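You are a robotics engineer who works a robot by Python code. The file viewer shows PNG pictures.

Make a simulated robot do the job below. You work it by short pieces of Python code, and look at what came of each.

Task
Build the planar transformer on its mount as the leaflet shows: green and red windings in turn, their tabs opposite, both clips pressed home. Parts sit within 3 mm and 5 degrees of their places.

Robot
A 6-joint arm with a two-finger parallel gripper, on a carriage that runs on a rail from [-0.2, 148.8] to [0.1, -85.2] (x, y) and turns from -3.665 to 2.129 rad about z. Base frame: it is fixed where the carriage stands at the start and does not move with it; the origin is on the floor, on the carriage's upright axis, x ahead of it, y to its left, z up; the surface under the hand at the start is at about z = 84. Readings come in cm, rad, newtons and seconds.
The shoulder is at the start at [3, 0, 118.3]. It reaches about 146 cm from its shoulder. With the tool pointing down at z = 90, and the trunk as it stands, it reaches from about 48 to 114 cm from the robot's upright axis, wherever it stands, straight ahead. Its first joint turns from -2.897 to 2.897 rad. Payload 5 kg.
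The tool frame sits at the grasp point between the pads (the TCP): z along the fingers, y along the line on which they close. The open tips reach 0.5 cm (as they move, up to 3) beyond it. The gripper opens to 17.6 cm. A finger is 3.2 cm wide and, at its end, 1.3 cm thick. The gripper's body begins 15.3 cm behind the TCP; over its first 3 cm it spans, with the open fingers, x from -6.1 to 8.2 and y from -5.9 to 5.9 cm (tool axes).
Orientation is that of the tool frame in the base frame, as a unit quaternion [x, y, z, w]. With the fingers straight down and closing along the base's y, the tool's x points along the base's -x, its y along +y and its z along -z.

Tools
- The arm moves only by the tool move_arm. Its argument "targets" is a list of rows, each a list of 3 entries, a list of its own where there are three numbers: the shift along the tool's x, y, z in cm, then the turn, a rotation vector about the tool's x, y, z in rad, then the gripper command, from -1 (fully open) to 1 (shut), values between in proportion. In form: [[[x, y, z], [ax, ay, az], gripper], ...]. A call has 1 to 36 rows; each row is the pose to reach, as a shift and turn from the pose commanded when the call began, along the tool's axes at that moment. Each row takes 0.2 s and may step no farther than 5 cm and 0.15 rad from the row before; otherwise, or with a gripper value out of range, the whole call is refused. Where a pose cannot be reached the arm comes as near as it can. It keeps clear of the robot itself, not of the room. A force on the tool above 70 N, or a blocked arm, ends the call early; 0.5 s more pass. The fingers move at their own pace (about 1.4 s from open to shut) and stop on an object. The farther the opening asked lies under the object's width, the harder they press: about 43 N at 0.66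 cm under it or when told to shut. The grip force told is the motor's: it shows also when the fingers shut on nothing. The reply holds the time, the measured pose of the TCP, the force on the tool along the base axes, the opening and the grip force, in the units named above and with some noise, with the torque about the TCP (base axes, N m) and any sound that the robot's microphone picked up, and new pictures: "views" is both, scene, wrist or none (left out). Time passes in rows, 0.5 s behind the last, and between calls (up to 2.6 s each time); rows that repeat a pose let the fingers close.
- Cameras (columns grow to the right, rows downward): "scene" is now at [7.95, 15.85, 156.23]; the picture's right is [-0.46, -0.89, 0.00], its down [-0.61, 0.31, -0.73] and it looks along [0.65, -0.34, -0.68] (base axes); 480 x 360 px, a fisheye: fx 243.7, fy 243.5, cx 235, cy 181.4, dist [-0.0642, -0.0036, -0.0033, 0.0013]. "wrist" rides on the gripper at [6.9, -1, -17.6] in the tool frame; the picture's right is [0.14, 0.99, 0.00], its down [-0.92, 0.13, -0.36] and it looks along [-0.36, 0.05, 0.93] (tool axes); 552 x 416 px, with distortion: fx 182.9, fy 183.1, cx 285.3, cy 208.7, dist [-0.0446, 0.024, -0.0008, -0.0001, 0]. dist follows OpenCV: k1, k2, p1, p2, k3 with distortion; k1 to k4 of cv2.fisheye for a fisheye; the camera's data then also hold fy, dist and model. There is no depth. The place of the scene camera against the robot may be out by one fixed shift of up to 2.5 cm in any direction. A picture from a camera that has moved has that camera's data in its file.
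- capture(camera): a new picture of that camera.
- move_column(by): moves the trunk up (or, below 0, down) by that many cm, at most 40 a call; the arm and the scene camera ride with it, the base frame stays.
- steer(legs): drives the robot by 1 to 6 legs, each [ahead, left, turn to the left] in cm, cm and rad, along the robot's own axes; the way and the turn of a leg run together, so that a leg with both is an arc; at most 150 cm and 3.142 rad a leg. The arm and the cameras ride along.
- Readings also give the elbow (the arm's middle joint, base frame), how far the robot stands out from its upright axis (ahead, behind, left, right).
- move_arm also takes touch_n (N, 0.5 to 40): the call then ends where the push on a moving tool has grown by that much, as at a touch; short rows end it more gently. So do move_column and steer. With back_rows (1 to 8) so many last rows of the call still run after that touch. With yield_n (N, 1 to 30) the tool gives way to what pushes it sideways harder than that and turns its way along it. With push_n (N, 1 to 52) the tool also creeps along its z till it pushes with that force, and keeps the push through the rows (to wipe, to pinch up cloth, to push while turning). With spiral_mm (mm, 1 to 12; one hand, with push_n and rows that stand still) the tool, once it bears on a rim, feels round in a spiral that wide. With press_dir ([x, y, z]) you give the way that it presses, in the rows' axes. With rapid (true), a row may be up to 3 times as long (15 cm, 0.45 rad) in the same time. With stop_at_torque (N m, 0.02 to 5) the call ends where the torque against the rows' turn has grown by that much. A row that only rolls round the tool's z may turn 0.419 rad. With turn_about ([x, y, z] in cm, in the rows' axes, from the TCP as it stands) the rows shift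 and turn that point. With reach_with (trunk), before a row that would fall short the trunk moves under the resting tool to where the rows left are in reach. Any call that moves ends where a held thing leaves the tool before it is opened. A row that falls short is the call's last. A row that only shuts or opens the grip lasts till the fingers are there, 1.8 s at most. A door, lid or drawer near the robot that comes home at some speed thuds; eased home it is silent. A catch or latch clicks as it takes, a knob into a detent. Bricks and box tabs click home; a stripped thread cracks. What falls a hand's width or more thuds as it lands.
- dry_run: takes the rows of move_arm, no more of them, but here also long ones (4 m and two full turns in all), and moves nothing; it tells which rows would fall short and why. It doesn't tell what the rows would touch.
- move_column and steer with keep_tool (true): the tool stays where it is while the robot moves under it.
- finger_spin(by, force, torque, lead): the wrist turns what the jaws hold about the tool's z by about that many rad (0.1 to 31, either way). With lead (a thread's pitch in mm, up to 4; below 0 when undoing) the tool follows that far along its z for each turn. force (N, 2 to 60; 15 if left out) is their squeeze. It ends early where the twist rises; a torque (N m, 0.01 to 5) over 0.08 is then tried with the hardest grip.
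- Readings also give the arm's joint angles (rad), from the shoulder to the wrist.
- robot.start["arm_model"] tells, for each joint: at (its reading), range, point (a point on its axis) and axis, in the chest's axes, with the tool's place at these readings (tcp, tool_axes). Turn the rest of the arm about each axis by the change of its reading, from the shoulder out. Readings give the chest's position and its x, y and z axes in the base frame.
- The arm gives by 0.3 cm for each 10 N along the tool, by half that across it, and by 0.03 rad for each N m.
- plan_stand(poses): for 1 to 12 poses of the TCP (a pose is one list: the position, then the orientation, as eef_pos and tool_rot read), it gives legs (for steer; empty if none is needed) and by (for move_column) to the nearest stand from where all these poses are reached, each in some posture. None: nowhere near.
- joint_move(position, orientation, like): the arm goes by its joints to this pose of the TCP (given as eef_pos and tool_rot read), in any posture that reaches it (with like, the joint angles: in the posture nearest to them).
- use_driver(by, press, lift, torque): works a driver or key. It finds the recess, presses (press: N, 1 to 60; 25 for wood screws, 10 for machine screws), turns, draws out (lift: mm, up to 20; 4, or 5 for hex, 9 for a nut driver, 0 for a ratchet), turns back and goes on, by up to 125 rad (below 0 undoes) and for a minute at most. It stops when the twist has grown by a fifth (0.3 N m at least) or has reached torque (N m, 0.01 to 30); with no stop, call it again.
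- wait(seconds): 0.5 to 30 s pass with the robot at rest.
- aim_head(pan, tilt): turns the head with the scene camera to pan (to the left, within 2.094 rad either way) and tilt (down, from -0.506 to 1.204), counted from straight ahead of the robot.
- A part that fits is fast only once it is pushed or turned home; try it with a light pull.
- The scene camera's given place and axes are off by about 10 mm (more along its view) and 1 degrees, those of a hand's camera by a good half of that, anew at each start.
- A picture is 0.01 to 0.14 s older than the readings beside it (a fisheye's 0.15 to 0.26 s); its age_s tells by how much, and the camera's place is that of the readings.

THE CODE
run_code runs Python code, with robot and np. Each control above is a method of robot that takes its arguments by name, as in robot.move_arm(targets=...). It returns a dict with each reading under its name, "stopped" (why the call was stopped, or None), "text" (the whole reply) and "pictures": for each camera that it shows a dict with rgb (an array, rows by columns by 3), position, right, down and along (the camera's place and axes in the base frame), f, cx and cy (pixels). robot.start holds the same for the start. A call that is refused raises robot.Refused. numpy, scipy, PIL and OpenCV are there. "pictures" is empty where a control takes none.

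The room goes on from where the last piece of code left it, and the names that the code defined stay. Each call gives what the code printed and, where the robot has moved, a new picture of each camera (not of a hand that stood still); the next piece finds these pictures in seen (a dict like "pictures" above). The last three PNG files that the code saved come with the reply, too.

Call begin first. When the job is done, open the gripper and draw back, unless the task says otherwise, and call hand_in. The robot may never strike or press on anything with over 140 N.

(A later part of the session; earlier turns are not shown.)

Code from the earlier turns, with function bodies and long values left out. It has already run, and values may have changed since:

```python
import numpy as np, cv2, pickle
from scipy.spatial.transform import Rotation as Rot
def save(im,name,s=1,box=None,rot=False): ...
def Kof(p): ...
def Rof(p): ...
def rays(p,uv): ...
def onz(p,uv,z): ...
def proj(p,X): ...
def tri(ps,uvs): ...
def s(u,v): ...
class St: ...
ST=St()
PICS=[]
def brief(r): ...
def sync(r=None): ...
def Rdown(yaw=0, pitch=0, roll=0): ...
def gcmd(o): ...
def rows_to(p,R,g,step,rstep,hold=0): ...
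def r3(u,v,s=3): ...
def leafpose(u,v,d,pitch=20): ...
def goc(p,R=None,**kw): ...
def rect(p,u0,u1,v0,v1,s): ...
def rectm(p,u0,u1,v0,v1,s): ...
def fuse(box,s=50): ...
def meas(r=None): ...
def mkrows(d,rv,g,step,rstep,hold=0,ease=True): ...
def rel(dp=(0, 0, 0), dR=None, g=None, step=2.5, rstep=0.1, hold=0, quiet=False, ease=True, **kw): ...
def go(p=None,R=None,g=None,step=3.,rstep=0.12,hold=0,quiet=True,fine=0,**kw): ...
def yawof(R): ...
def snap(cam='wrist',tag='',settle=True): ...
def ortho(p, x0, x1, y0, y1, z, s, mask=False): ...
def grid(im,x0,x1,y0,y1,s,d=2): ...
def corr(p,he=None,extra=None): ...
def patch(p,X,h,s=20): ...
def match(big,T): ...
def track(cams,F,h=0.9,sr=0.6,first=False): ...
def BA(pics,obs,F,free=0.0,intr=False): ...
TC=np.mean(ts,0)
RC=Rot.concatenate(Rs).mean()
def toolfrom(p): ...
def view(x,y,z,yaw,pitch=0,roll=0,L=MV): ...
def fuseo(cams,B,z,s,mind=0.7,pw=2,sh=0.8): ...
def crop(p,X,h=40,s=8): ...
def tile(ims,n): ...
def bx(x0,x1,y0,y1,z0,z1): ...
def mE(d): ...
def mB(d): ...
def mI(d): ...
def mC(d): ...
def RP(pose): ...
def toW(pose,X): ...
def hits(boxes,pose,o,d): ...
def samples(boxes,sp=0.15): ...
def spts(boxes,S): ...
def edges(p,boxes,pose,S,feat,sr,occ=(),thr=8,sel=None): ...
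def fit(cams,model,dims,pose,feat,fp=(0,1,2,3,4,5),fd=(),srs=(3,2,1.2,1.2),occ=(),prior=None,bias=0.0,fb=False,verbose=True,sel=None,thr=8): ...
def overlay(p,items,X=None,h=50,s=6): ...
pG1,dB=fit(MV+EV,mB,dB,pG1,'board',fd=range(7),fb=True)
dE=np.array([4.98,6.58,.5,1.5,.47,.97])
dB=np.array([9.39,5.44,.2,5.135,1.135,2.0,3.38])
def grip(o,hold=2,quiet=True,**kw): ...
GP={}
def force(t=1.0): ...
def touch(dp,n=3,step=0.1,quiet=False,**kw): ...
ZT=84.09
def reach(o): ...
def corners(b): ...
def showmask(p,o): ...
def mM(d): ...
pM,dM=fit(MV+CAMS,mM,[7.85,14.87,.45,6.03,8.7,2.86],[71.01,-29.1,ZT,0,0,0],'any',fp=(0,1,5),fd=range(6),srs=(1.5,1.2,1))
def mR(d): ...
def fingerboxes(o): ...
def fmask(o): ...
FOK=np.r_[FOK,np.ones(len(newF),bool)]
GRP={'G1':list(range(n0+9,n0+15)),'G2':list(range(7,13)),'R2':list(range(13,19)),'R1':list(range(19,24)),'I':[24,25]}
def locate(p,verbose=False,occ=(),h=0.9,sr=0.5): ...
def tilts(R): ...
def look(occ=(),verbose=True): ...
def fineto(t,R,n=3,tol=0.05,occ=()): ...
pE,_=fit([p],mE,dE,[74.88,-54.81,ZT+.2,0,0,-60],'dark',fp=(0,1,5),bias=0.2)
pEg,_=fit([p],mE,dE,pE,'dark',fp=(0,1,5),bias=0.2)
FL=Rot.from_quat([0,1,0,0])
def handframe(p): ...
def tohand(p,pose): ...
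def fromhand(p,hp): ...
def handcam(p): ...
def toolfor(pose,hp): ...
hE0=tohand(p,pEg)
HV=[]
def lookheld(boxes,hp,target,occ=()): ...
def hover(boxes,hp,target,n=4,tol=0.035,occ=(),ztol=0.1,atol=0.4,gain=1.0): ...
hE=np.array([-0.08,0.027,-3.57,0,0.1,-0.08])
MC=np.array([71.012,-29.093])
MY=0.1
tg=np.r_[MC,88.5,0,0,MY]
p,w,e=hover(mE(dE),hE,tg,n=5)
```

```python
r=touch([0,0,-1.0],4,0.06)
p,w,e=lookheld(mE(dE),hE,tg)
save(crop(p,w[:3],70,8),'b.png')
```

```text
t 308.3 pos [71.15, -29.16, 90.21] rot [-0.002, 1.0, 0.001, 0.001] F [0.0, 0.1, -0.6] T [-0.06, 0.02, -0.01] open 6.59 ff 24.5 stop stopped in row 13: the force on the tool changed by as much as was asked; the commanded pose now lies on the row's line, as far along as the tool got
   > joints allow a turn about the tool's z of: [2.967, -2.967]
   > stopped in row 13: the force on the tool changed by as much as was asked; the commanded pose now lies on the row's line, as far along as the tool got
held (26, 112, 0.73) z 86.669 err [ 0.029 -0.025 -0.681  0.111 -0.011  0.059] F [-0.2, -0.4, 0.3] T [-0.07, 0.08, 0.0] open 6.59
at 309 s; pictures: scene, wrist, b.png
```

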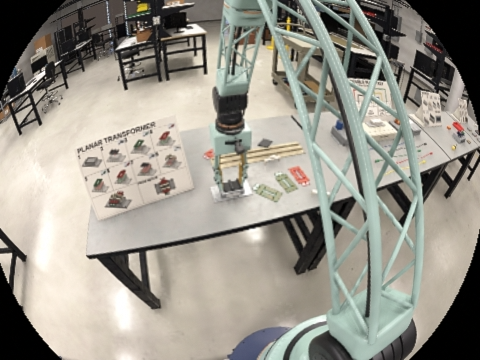

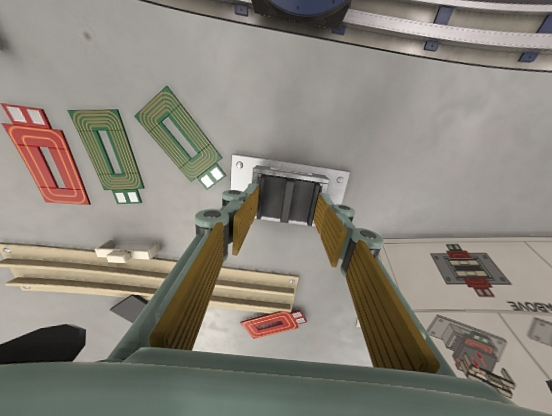

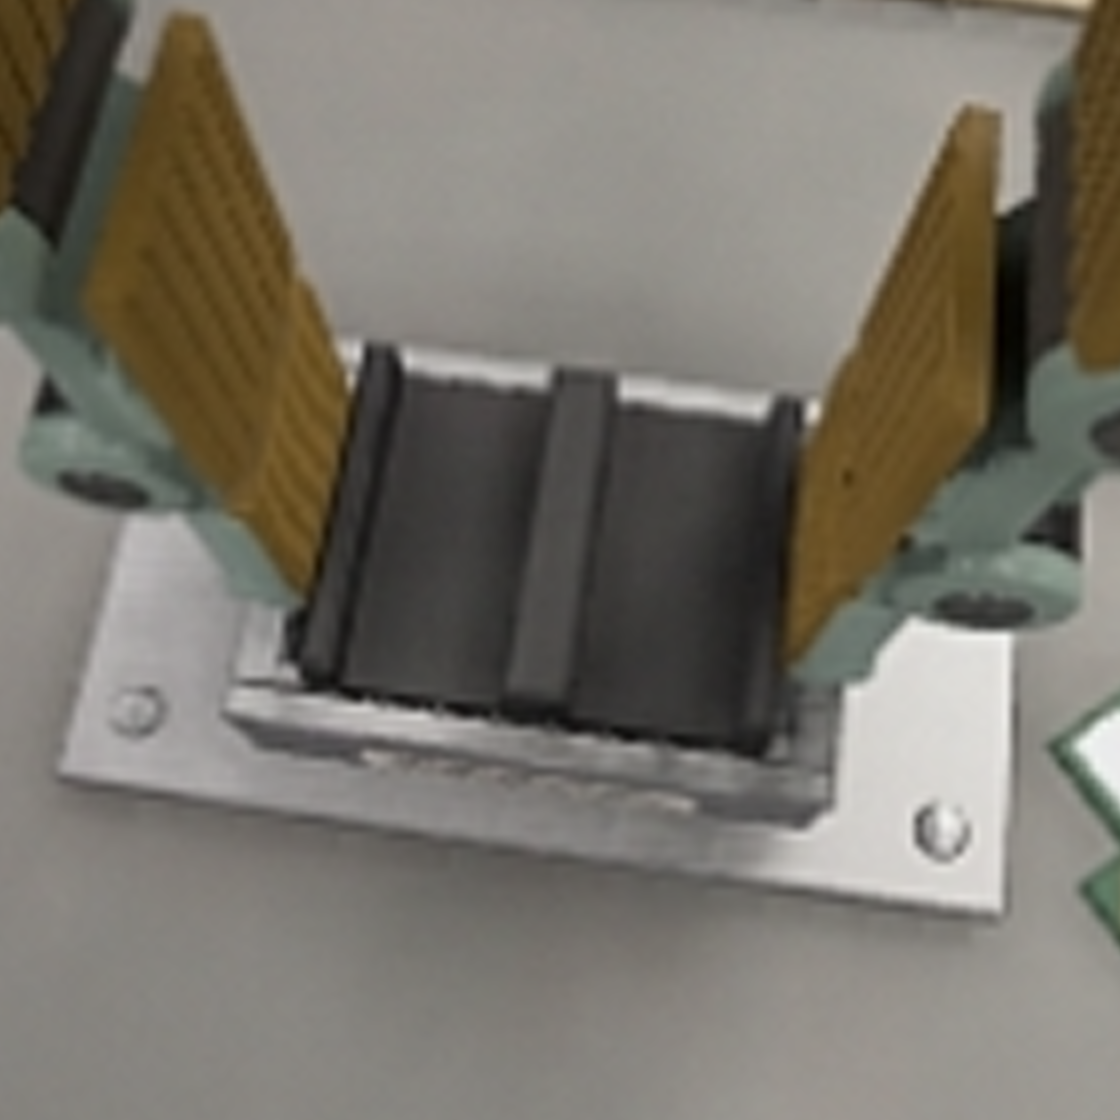

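```python
grip(8.0,quiet=False); rel([0,0,3],step=1,quiet=True); grip(17.6)
def survey(vs,occ=()):
    L=[]
    for v in vs:
        go(v[:3],Rdown(*v[3:])); L.append(locate(snap(),False,occ))
    print([p['info'] for p in L]); return L
pEm=np.r_[MC,86.67,0,0,MY]
SV=survey([(73,-31,93,0),(67,-32,93,0),(71,-31,92,60),(71,-31,92,110),(71,-33,94,20),(71,-31,92,-60),(71,-31,92,-110)],[(mE(dE),pEm)])
pEm,_=fit(SV,mE,dE,pEm,'dark',bias=0.2,sel=lambda X,S:X[:,2]>0.45)
save(tile([overlay(p,[(mE(dE),pEm)],h=42) for p in SV[:4]+SV[5:]],3),'a.png')
```

```text
t 310.0 pos [71.15, -29.16, 90.21] rot [-0.002, 1.0, 0.001, 0.001] F [0.0, 0.3, -1.1] T [0.03, -0.02, -0.03] open 8.01 ff 0.1 stop None
   > mean force: [-0.13, 0.0, -0.04]
   > joints allow a turn about the tool's z of: [2.967, -2.967]
[(29, 182, 0.52), (26, 173, 0.88), (18, 175, 0.52), (22, 182, 0.51), (30, 230, 0.53), (22, 182, 0.51), (29, 180, 0.6)]
pose [ 71.042 -29.157  86.663  -0.838  -0.675   0.223] dims  n 926 mad 0.32 bias 0.20 sd [0.009 0.006 0.015 0.409 0.448 0.125]
at 332 s; pictures: scene, wrist, a.png
```

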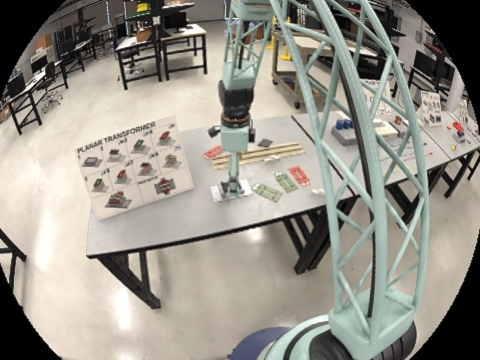

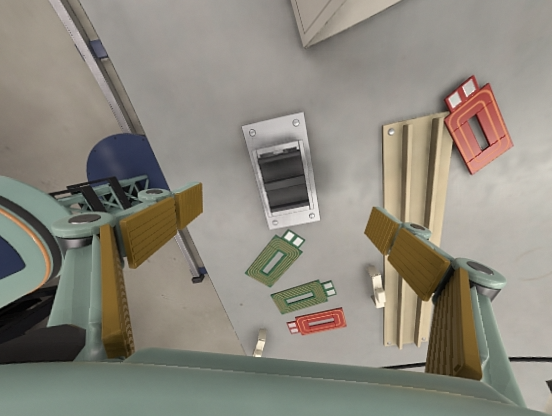

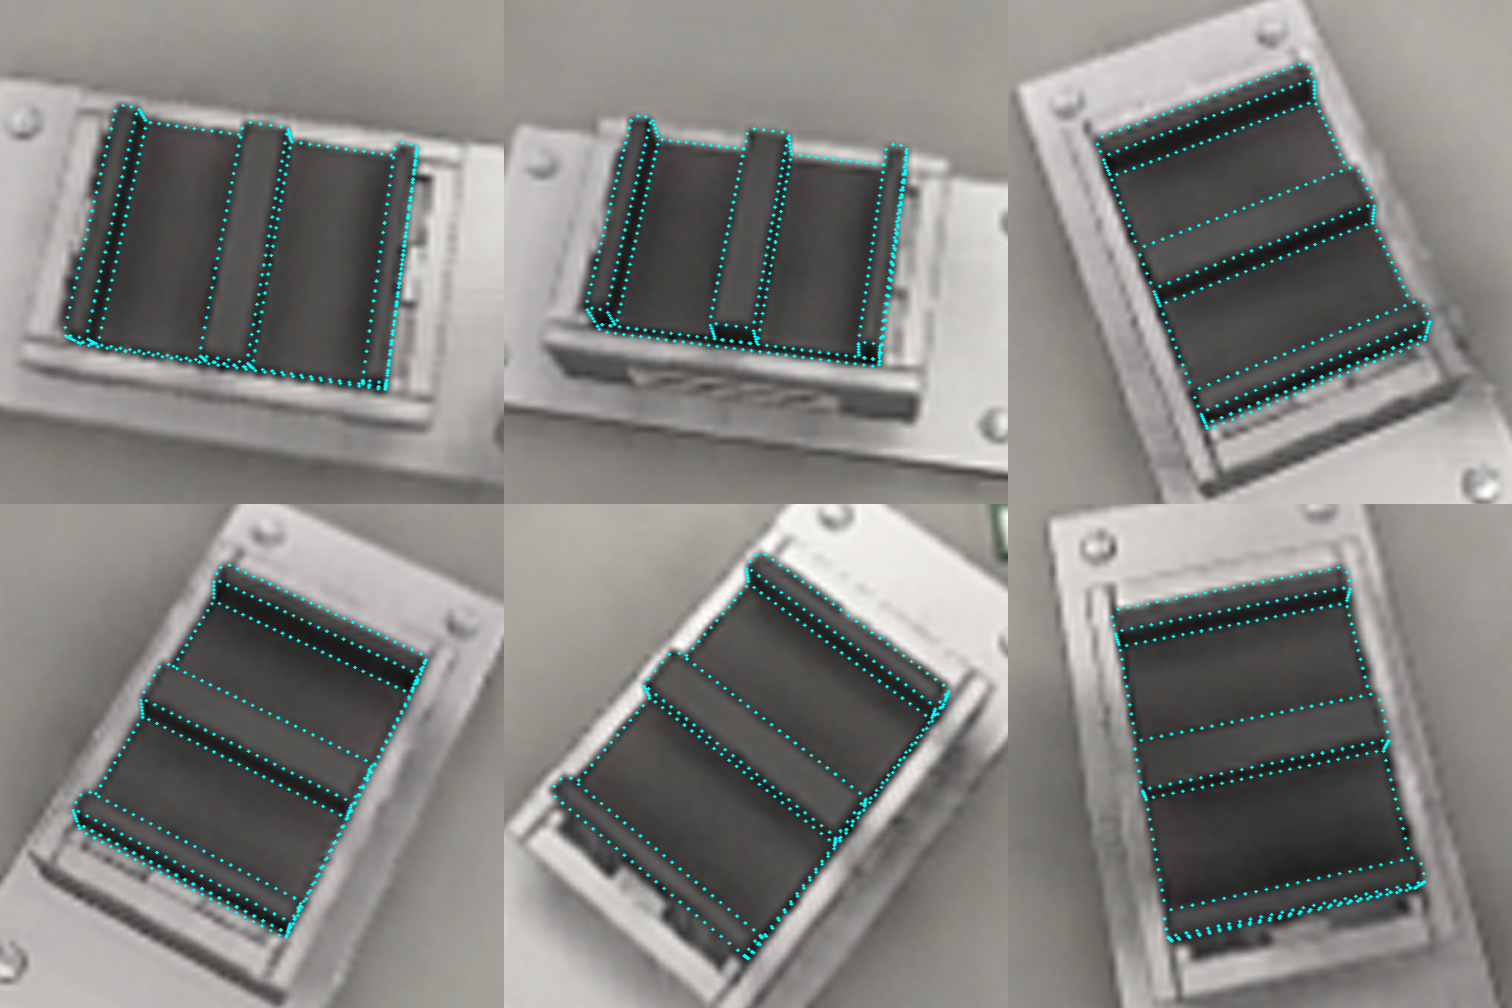

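```python
B=(67.5,74.5,-34,-24); save(grid(fuseo(SV,B,88.12,120,0.8),*B,120,0.5),'a.png')
pEm,_=fit(SV,mE,dE,np.r_[pEm[:3],0,0,0.1],'dark',fp=(0,1,2,5),bias=0.2,sel=lambda X,S:X[:,2]>1.1)
grip(12.6); go([70,-42,95],Rdown(-90)); 
L=survey([(70,-52,92,-79),(70,-56,92,-79),(70,-50.5,90,-79)])
pG2,_=fit(L,mB,dB,[69.1,-51.87,ZT,0,0,11],'board',fp=(0,1,5),bias=0.17)
pR2,_=fit(L,mB,dB,[72.3,-59.1,ZT,0,0,183.5],'board',fp=(0,1,5),bias=0.17)
pG1,_=fit(L,mB,dB,np.r_[pG1[:2],ZT,0,0,pG1[5]],'board',fp=(0,1,5),bias=0.17)
save(overlay(L[0],[(mB(dB),pG2),(mB(dB),pR2),(mB(dB),pG1)],h=110,s=5),'b.png')
```

```text
pose [ 71.02  -29.15   86.64    0.      0.      0.231] dims  n 435 mad 0.21 bias 0.20 sd [0.008 0.006 0.014 0.145]
[(24, 79, 1.2), (24, 44, 2.35), (23, 83, 1.15)]
pose [ 69.142 -51.776  84.09    0.      0.     10.752] dims  n 970 mad 0.20 bias 0.17 sd [0.006 0.003 0.066]
pose [ 72.245 -59.06   84.09    0.      0.    184.596] dims  n 932 mad 0.16 bias 0.17 sd [0.006 0.004 0.071]
pose [ 66.115 -43.027  84.09    0.      0.     42.305] dims  n 986 mad 0.27 bias 0.17 sd [0.005 0.005 0.071]
at 340 s; pictures: scene, wrist, a.png, b.png
```

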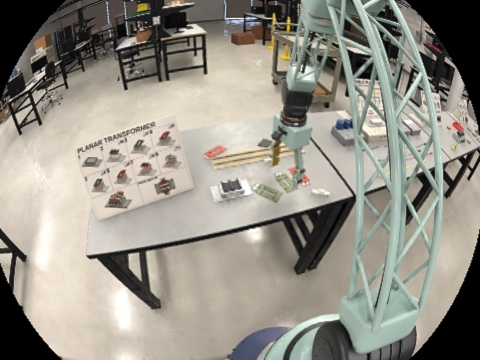

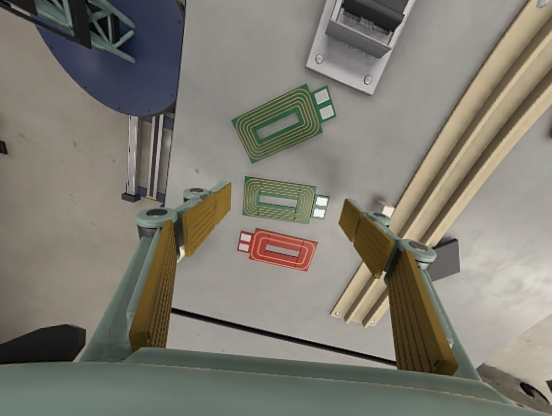

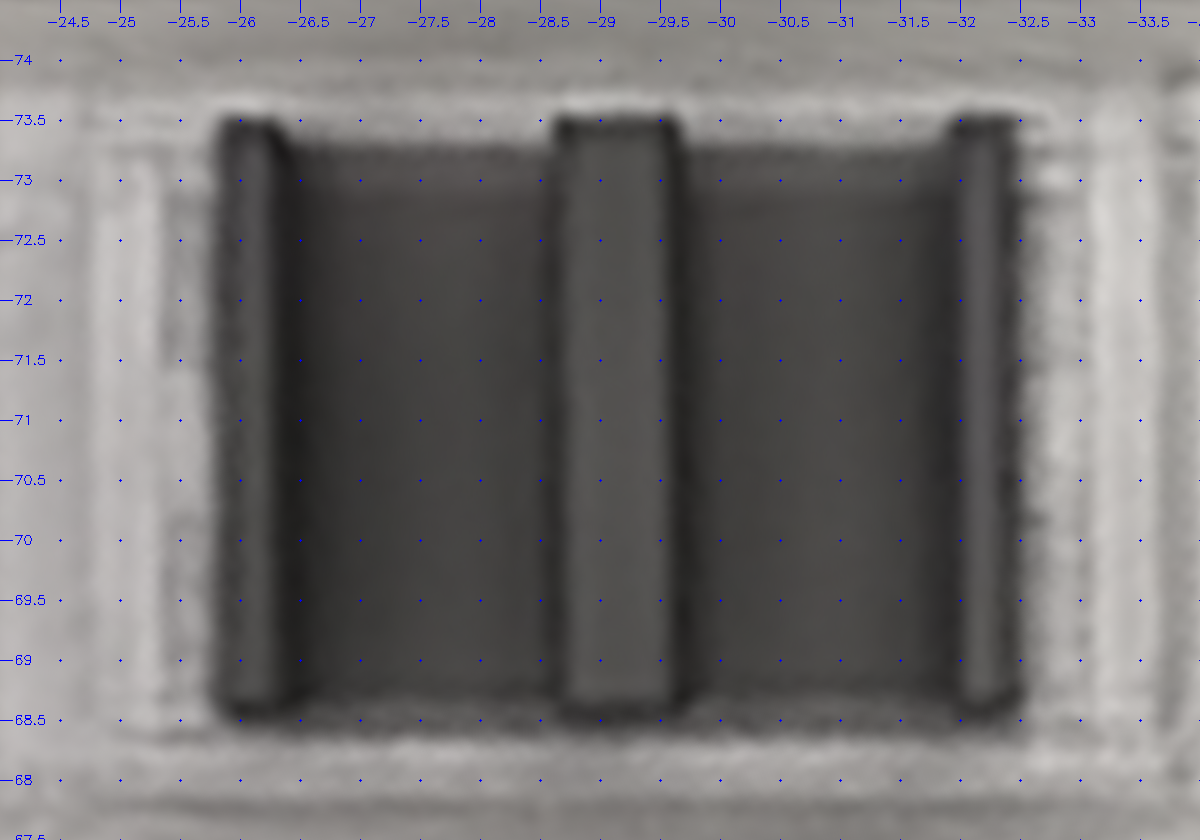

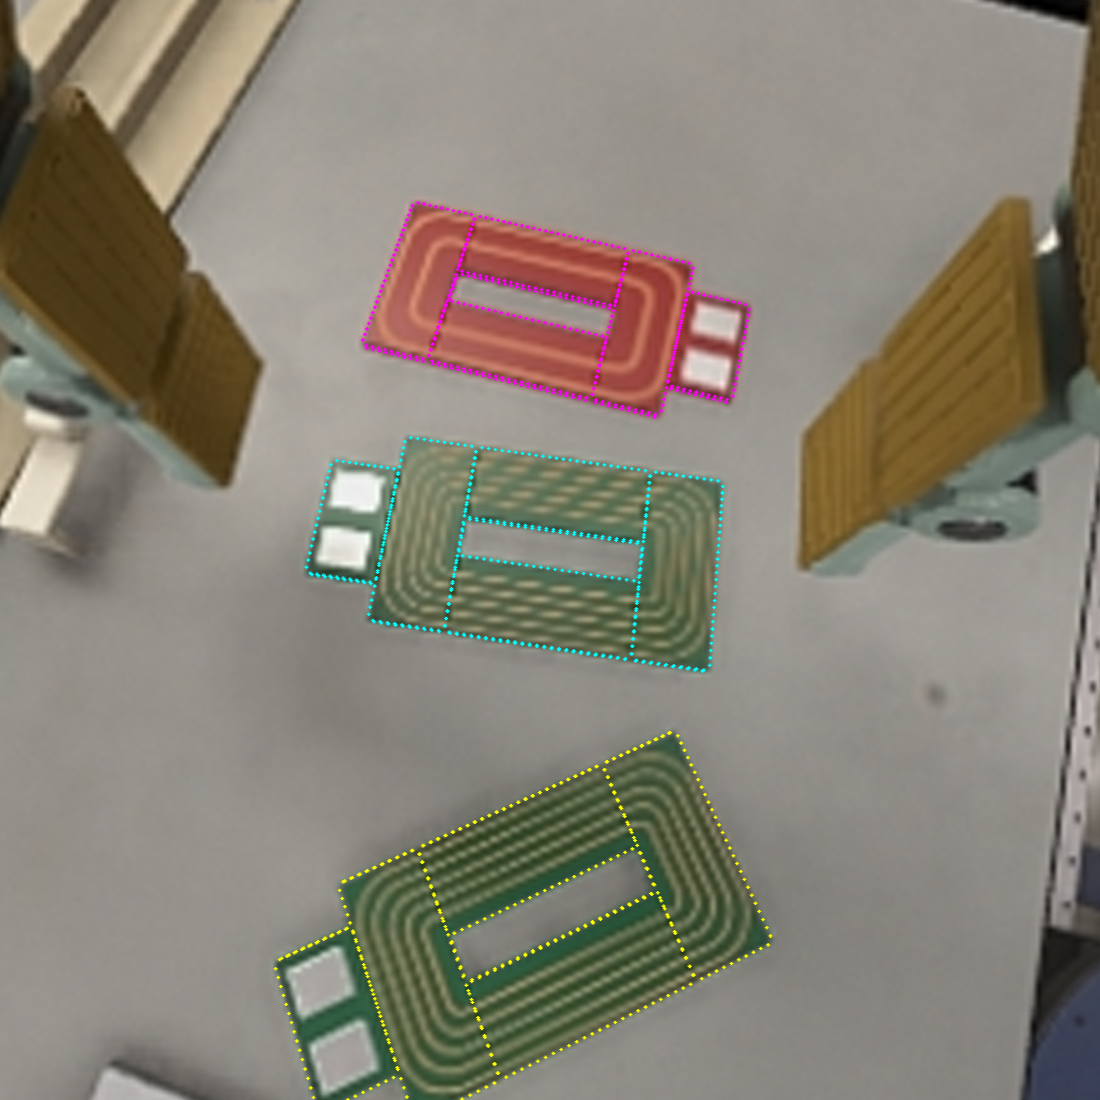

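```python
pEm=np.array([71.03,-29.15,86.64,0,0,0.2]); STACK=[(mE(dE),pEm)]
_loc=locate
def locate(p,verbose=False,occ=(),**kw): return _loc(p,verbose,list(occ)+STACK,**kw)
def drop_lm(n): FOK[GRP[n]]=False
def boardgrasp(pose,sgn,z,side=0):
    c=toW(pose,[1.0,side,0]); return np.r_[c[:2],z],Rdown(pose[5]+90*sgn)
t,R=boardgrasp(pG2,-1,87.6); go(t,R); p=fineto(t,R,n=1)
pG2,_=fit([p],mB,dB,pG2,'board',fp=(0,1,5),bias=0.17)
grip(11.9); t,R=boardgrasp(pG2,-1,86.8); p=fineto(t,R,n=3,tol=0.07)
save(overlay(p,[(mB(dB),pG2)],X=np.r_[t[:2],ZT],h=75,s=8),'a.png')
```

```text
look (23, 59, 1.97) tcp [ 70.016 -51.513  87.678] yaw -79.05 lean [ 0.22 -0.32] open 12.58 F [0.3, -0.3, 0.5]
look (23, 57, 1.82) tcp [ 70.12  -51.529  87.574] yaw -79.37 lean [-0.15 -0.23] open 12.58 F [-0.5, -0.6, 0.8]
pose [ 69.153 -51.787  84.09    0.      0.     10.76 ] dims  n 302 mad 0.18 bias 0.17 sd [0.01  0.006 0.107]
look (23, 57, 1.81) tcp [ 70.118 -51.526  87.576] yaw -79.37 lean [-0.16 -0.24] open 11.94 F [-0.3, 0.0, 0.3]
look (23, 52, 2.04) tcp [ 70.092 -51.601  86.852] yaw -79.39 lean [-0.02  0.2 ] open 11.94 F [-0.7, 0.7, 0.4]
at 345 s; pictures: scene, wrist, a.png
```

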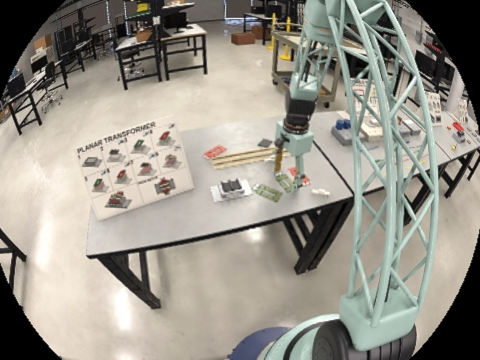

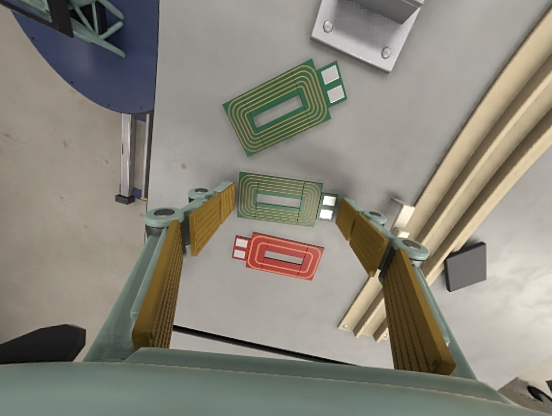

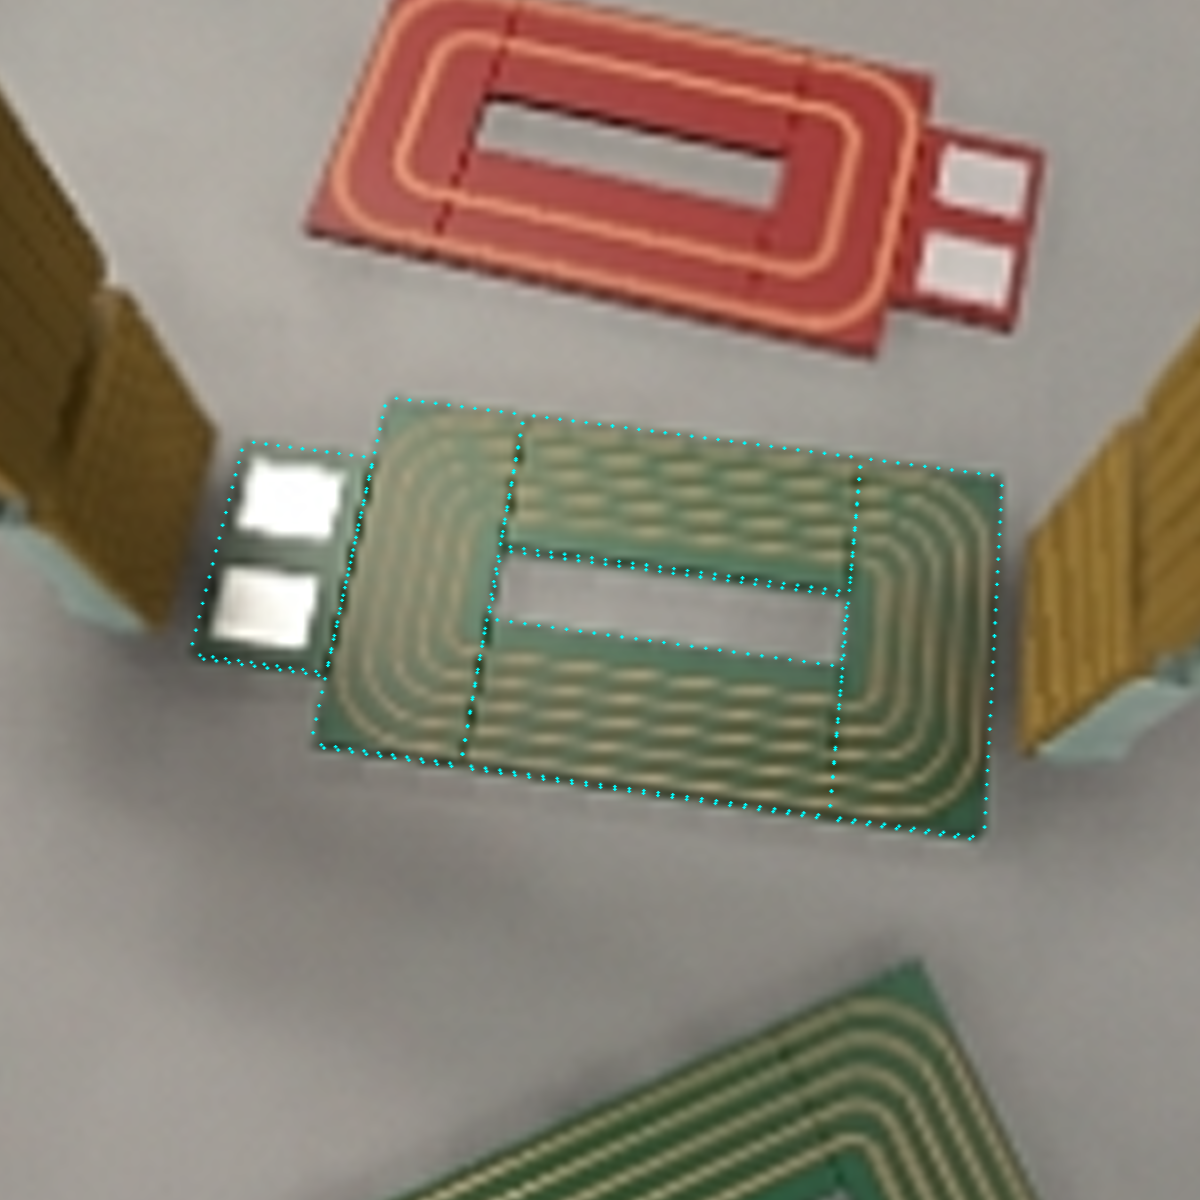

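```python
drop_lm('G2')
r=touch([0,0,-0.9],3,0.06); rel([0,0,-0.06],quiet=True); print(force()); p=look()
r=grip(11.0,hold=3,quiet=False); print(force()); p=look()
pg,_=fit([p],mB,dB,pG2,'board',fp=(0,1,5),bias=0.17); hB0=tohand(p,pg); print(hB0)
rel([0,0,1.2],step=0.2); p=look()
hB,_=fit([handcam(p)],mB,dB,hB0,'board',bias=0.17)
save(overlay(handcam(p),[(mB(dB),hB)],X=[0,0,-2.3],h=75,s=8),'a.png')
```

```text
t 348.0 pos [70.21, -51.76, 86.32] rot [0.638, 0.77, 0.002, -0.002] F [0.3, 0.1, -0.1] T [0.0, -0.01, -0.01] open 11.94 ff 0.0 stop stopped in row 14: the force on the tool changed by as much as was asked; the commanded pose now lies on the row's line, as far along as the tool got
   > joints allow a turn about the tool's z of: [1.92, -4.014]
   > stopped in row 14: the force on the tool changed by as much as was asked; the commanded pose now lies on the row's line, as far along as the tool got
(array([-0.2, -0.5,  1.4]), array([-0.02,  0.02,  0.  ]))
look (17, 49, 2.55) tcp [ 70.204 -51.735  86.233] yaw -79.46 lean [-0.16  0.08] open 11.94 F [0.2, 0.7, 1.7]
t 351.2 pos [70.22, -51.85, 86.58] rot [0.638, 0.77, 0.001, -0.002] F [0.0, 0.5, 11.5] T [-0.07, 0.12, 0.02] open 11.01 ff 2.9 stop None
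   > mean force: [-0.91, 0.23, 9.16]
   > joints allow a turn about the tool's z of: [1.92, -4.014]
(array([-1.7,  0.8, 11.6]), array([-0.08,  0.17,  0.02]))
look (18, 57, 0.71) tcp [ 70.189 -51.701  86.666] yaw -79.29 lean [-0.23  0.16] open 11.01 F [-0.6, -0.1, 11.3]
pose [ 69.147 -51.764  84.09    0.      0.     10.811] dims  n 250 mad 0.19 bias 0.17 sd [0.014 0.006 0.112]
[-0.122 -1.027 -2.58  -0.205 -0.199 90.103]
t 354.3 pos [70.26, -51.74, 86.98] rot [0.639, 0.77, 0.002, -0.002] F [-0.1, -0.1, 0.9] T [0.0, 0.01, 0.03] open 10.92 ff 0.2 stop stopped in row 6: the held thing left the tool; the commanded pose is now the measured one
   > joints allow a turn about the tool's z of: [1.92, -4.014]
   > stopped in row 6: the held thing left the tool; the commanded pose is now the measured one
look (17, 54, 2.42) tcp [ 70.221 -51.726  86.819] yaw -79.43 lean [-0.03  0.14] open 10.92 F [-0.1, 0.0, -0.2]
pose [-0.105 -1.073 -2.78  -1.06  -0.56  90.296] dims  n 249 mad 0.16 bias 0.17 sd [0.017 0.017 0.053 0.627 0.841 0.268]
at 355 s; pictures: scene, wrist, a.png
```

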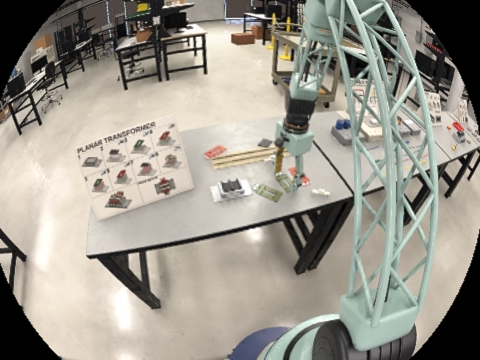

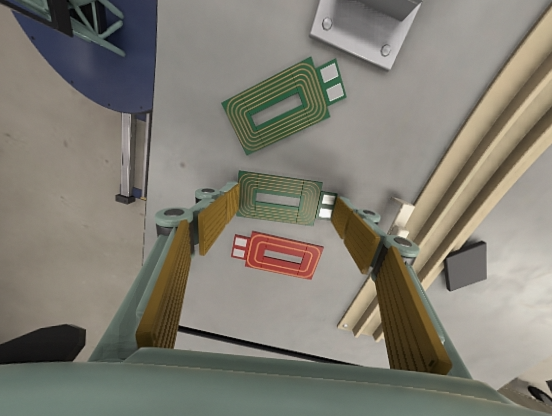

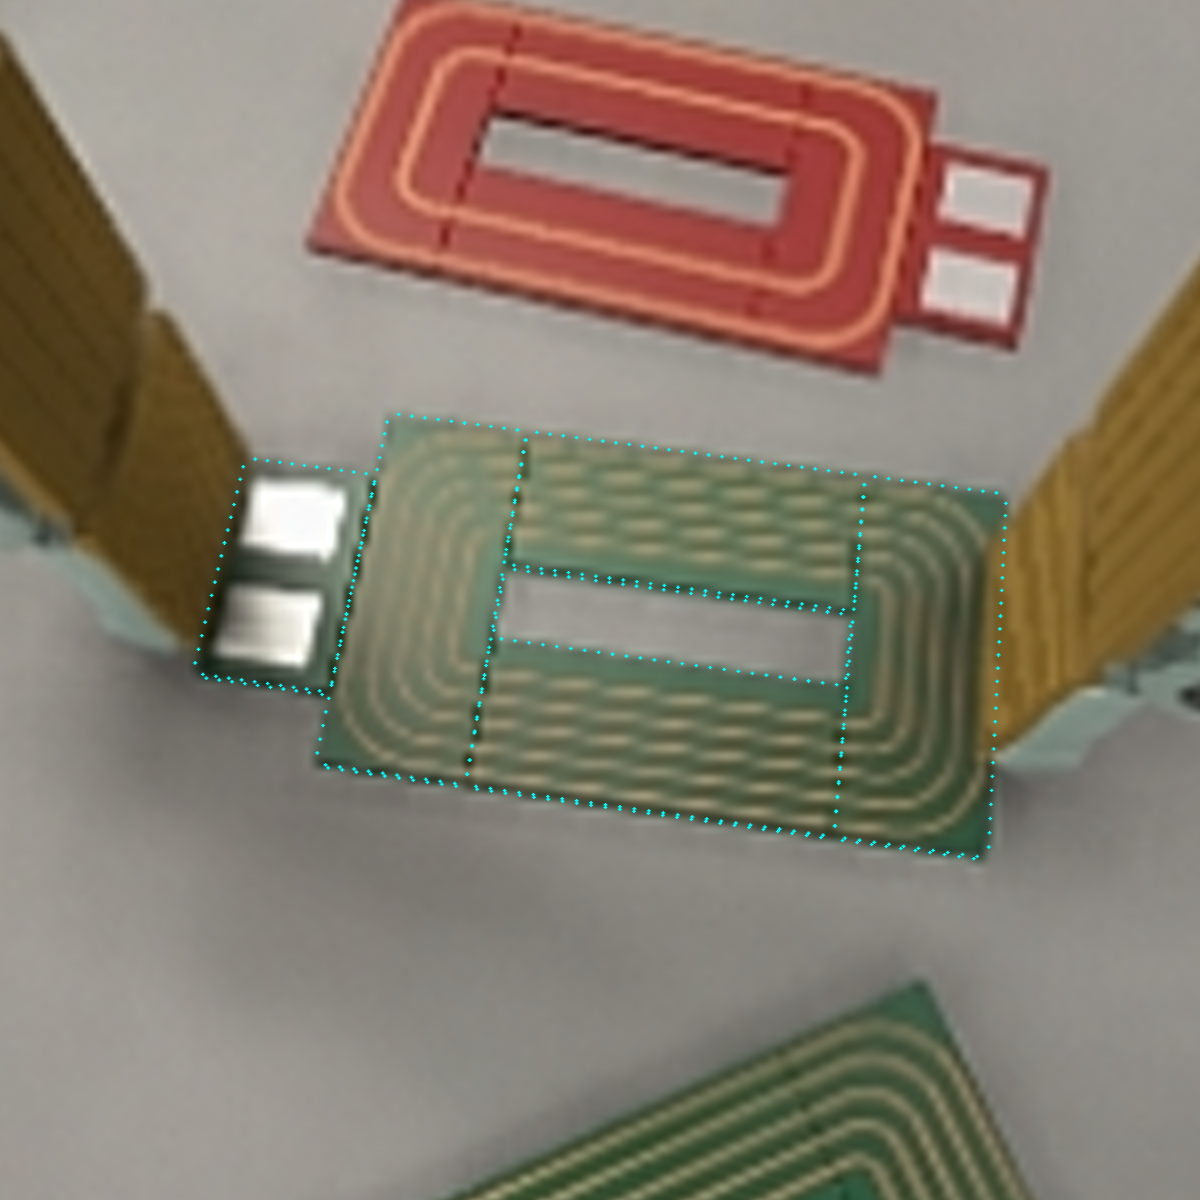

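```python
rel([0,0,0.6],quiet=True); grip(12.0)
p=look()
def z2(p,box,s): return cv2.resize(p['rgb'][box[1]:box[3],box[0]:box[2]][::-1,::-1],None,fx=s,fy=s,interpolation=cv2.INTER_LANCZOS4)
save(np.vstack([z2(GP[2.4],(245,175,335,225),16),z2(GP[1],(245,175,335,225),16)]),'a.png')
for k in (-7,-6,-5,-4,-3,-2): 
    q=PICS[k]; print(q['eef'],q['opening'],q['q'],toolfrom(corr(q))[0])
save(np.vstack([z2(PICS[k],(205,165,370,225),9) for k in (-4,-3)]),'b.png')
```

```text
look (18, 50, 1.83) tcp [ 70.264 -51.718  87.432] yaw -79.40 lean [-0.05  0.19] open 12.0 F [-1.2, 0.3, -0.1]
[70.13, -51.45, 87.68] 12.58 [0.283, 0.752, 0.0, 1.995, -0.003, 0.396, 1.107] [ 69.97  -51.582  87.685]
[70.13, -51.45, 87.67] 11.94 [0.283, 0.752, 0.0, 1.995, -0.003, 0.396, 1.107] [ 69.969 -51.581  87.675]
[70.11, -51.53, 86.83] 11.94 [0.288, 0.763, 0.0, 1.995, 0.021, 0.386, 1.08] [ 70.147 -51.655  86.909]
[70.21, -51.76, 86.31] 11.94 [0.288, 0.773, 0.0, 1.991, 0.016, 0.38, 1.084] [ 70.227 -51.861  86.313]
[70.22, -51.85, 86.59] 11.01 [0.286, 0.77, 0.0, 1.99, 0.007, 0.387, 1.093] [ 70.184 -51.721  86.732]
[70.26, -51.74, 86.96] 10.92 [0.288, 0.764, 0.0, 1.991, 0.016, 0.389, 1.086] [ 70.224 -51.834  86.854]
at 357 s; pictures: scene, wrist, a.png, b.png
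```

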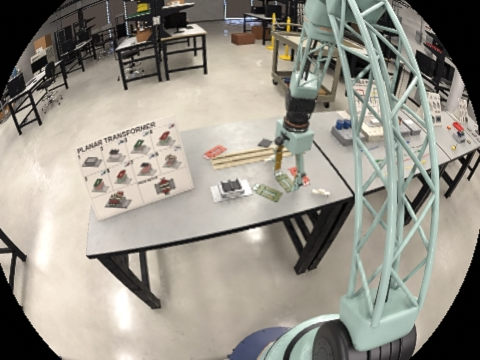

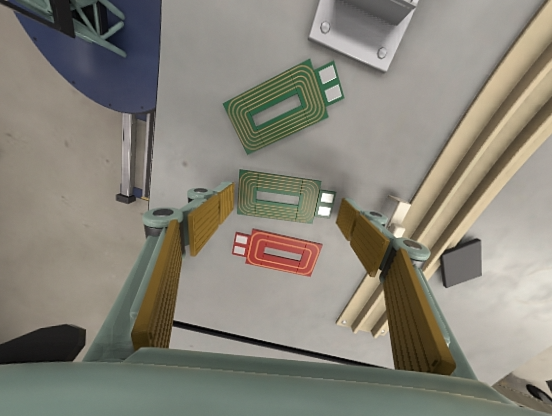

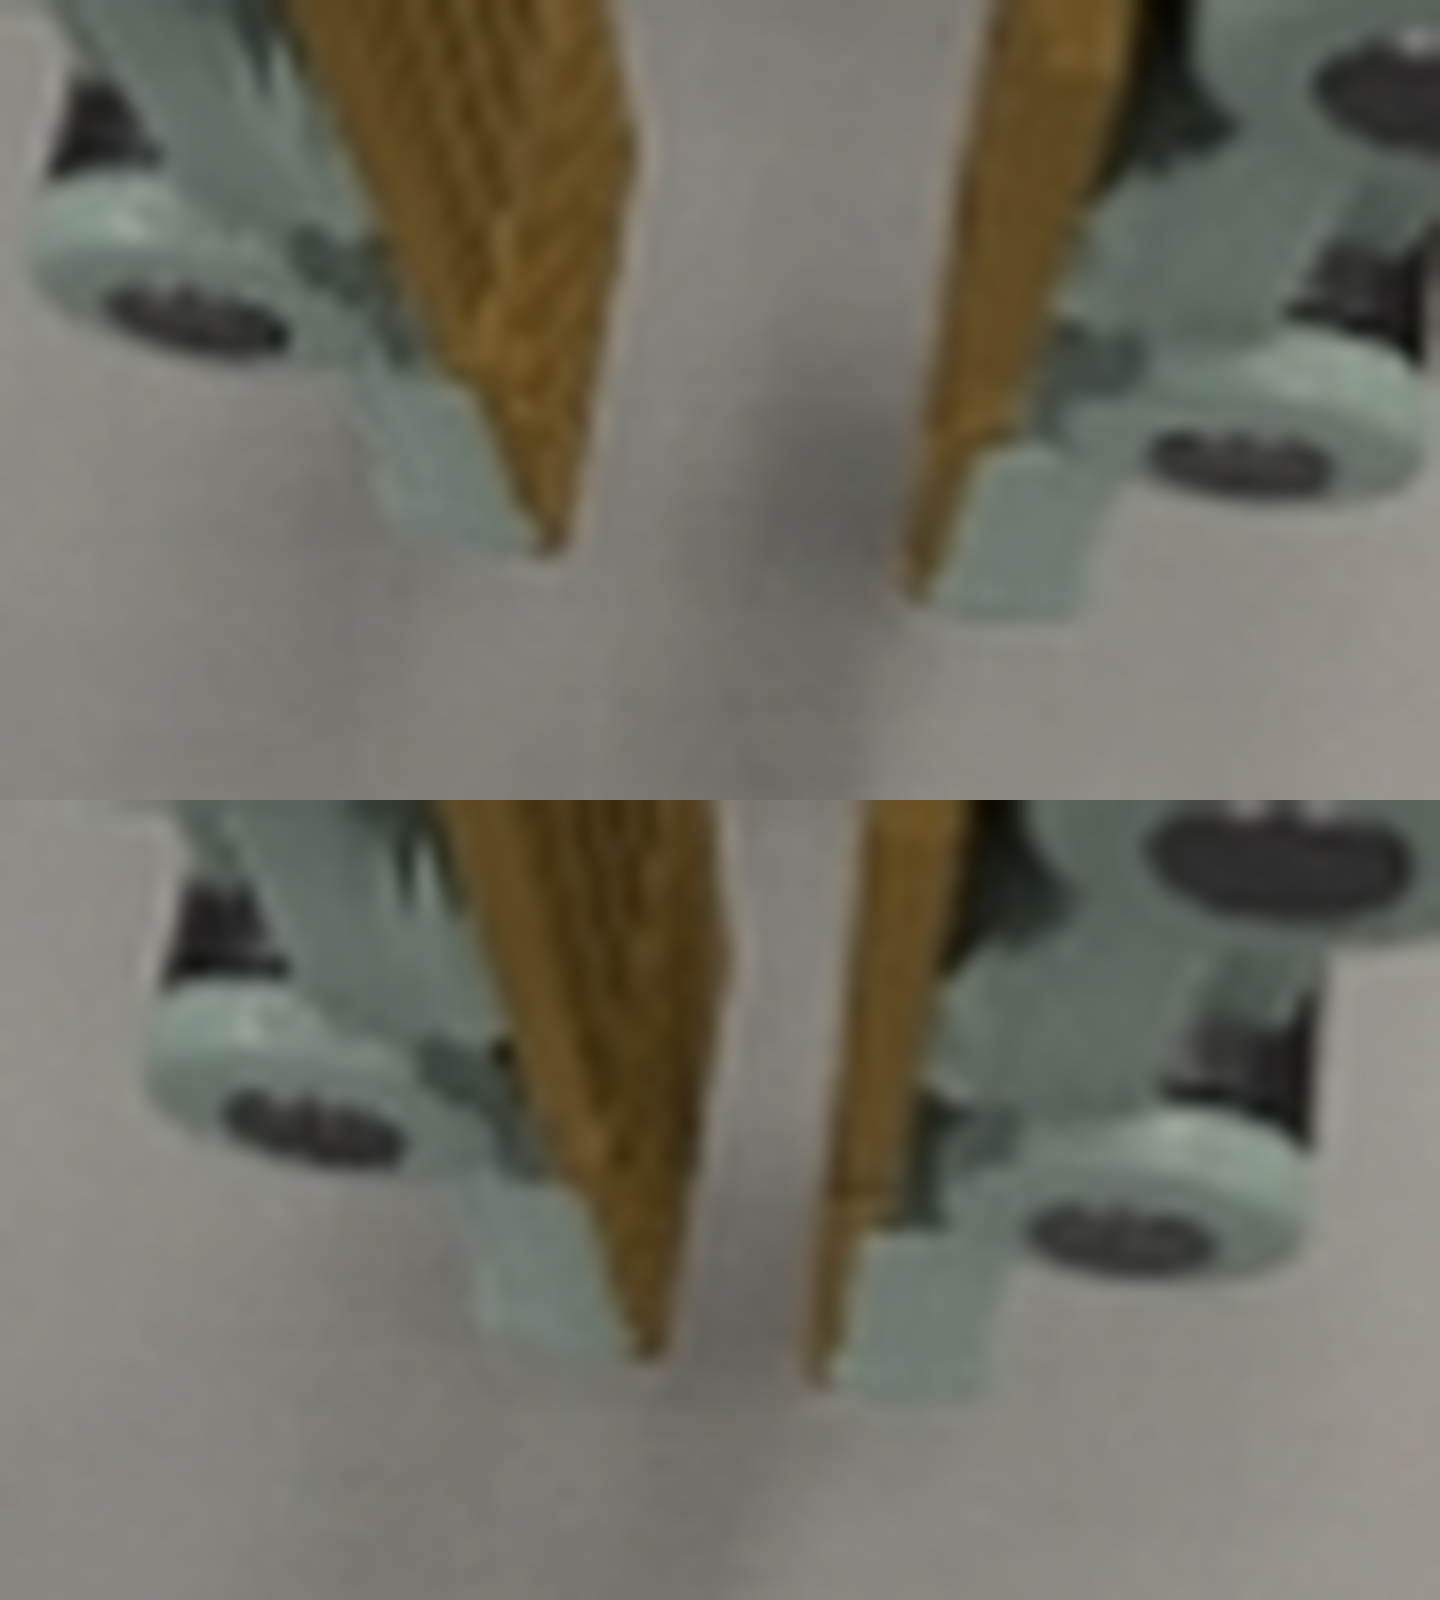

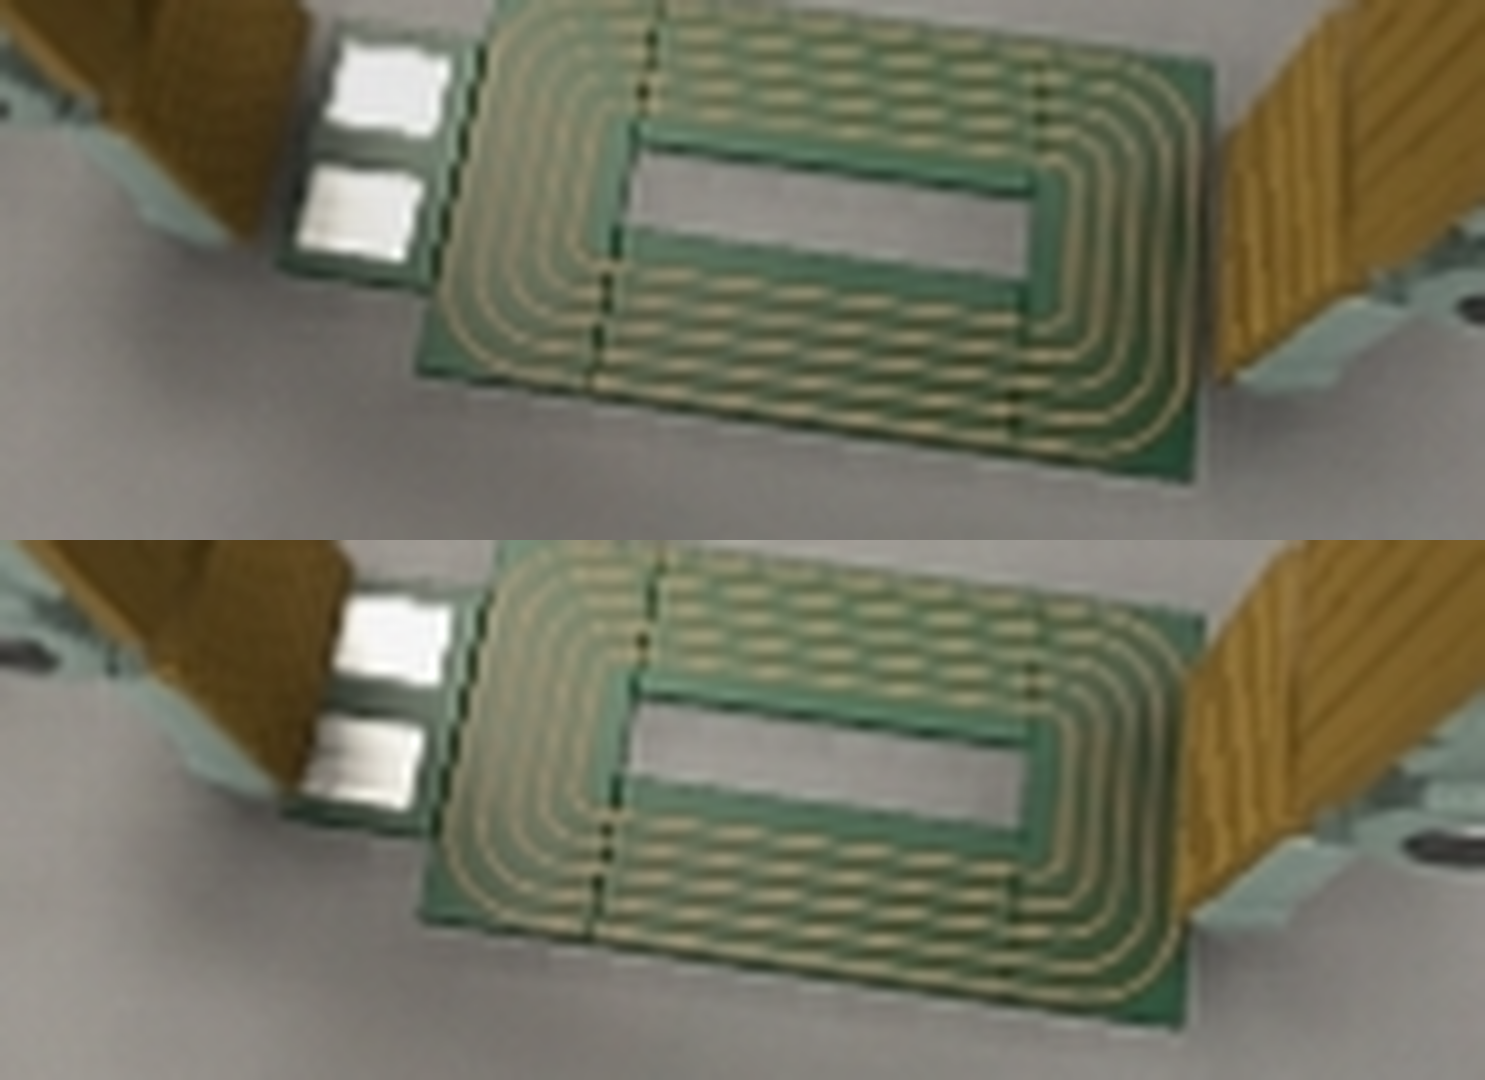

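```python
def _locsel(p): pass
lib5=r'''
def st(tag=''):
    f,t=force(1.0); r=ST.last; print(tag,'pos',r['eef_pos'],'F',f,'T',t,'open',r['opening'],'ff',r['finger_force'])
'''
exec(lib5)
t,R=boardgrasp(pG2,-1,86.8); p=fineto(t,R,n=2,tol=0.07)
r=touch([0,0,-0.9],3,0.06,quiet=True); rel([0,0,-0.06],quiet=True); st('down'); p1=look()
r=grip(11.3,hold=3,quiet=False); st('shut'); p2=look()
save(np.vstack([z2(q,(205,165,370,225),9) for q in (p1,p2)]),'b.png')
```

```text
look (18, 55, 1.95) tcp [ 70.266 -51.731  87.41 ] yaw -79.41 lean [-0.04  0.17] open 12.0 F [0.2, -0.6, 0.1]
look (18, 53, 2.23) tcp [ 70.151 -51.584  86.829] yaw -79.43 lean [-0.01  0.12] open 12.0 F [0.1, 0.1, 0.3]
t 361.7 pos [70.12, -51.47, 86.38] rot [0.639, 0.769, 0.002, -0.003] F [0.1, 0.5, -1.1] T [0.0, 0.0, -0.03] open 12.0 ff 0.0 stop stopped in row 13: the force on the tool changed by as much as was asked; the commanded pose now lies on the row's line, as far along as the tool got
   > joints allow a turn about the tool's z of: [1.92, -4.014]
   > stopped in row 13: the force on the tool changed by as much as was asked; the commanded pose now lies on the row's line, as far along as the tool got
down pos [70.12, -51.47, 86.37] F [-1.1  0.   2.1] T [-0.07  0.05 -0.03] open 12.0 ff 0.1
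look (17, 55, 0.75) tcp [ 70.069 -51.52   86.294] yaw -79.38 lean [-0.1   0.19] open 12.0 F [-0.2, 0.1, 3.2]
t 364.8 pos [69.98, -51.62, 86.41] rot [0.639, 0.769, 0.0, -0.001] F [0.6, 0.4, 5.8] T [0.0, 0.0, -0.02] open 11.43 ff 4.2 stop None
   > mean force: [-0.44, 0.13, 5.16]
   > joints allow a turn about the tool's z of: [1.92, -4.014]
shut pos [69.98, -51.62, 86.41] F [-0.3  0.1  5.5] T [0.   0.01 0.01] open 11.43 ff 4.0
look (17, 55, 0.71) tcp [ 70.053 -51.523  86.414] yaw -79.40 lean [-0.08 -0.02] open 11.43 F [0.4, 0.3, 4.7]
at 366 s; pictures: scene, wrist, b.png
```

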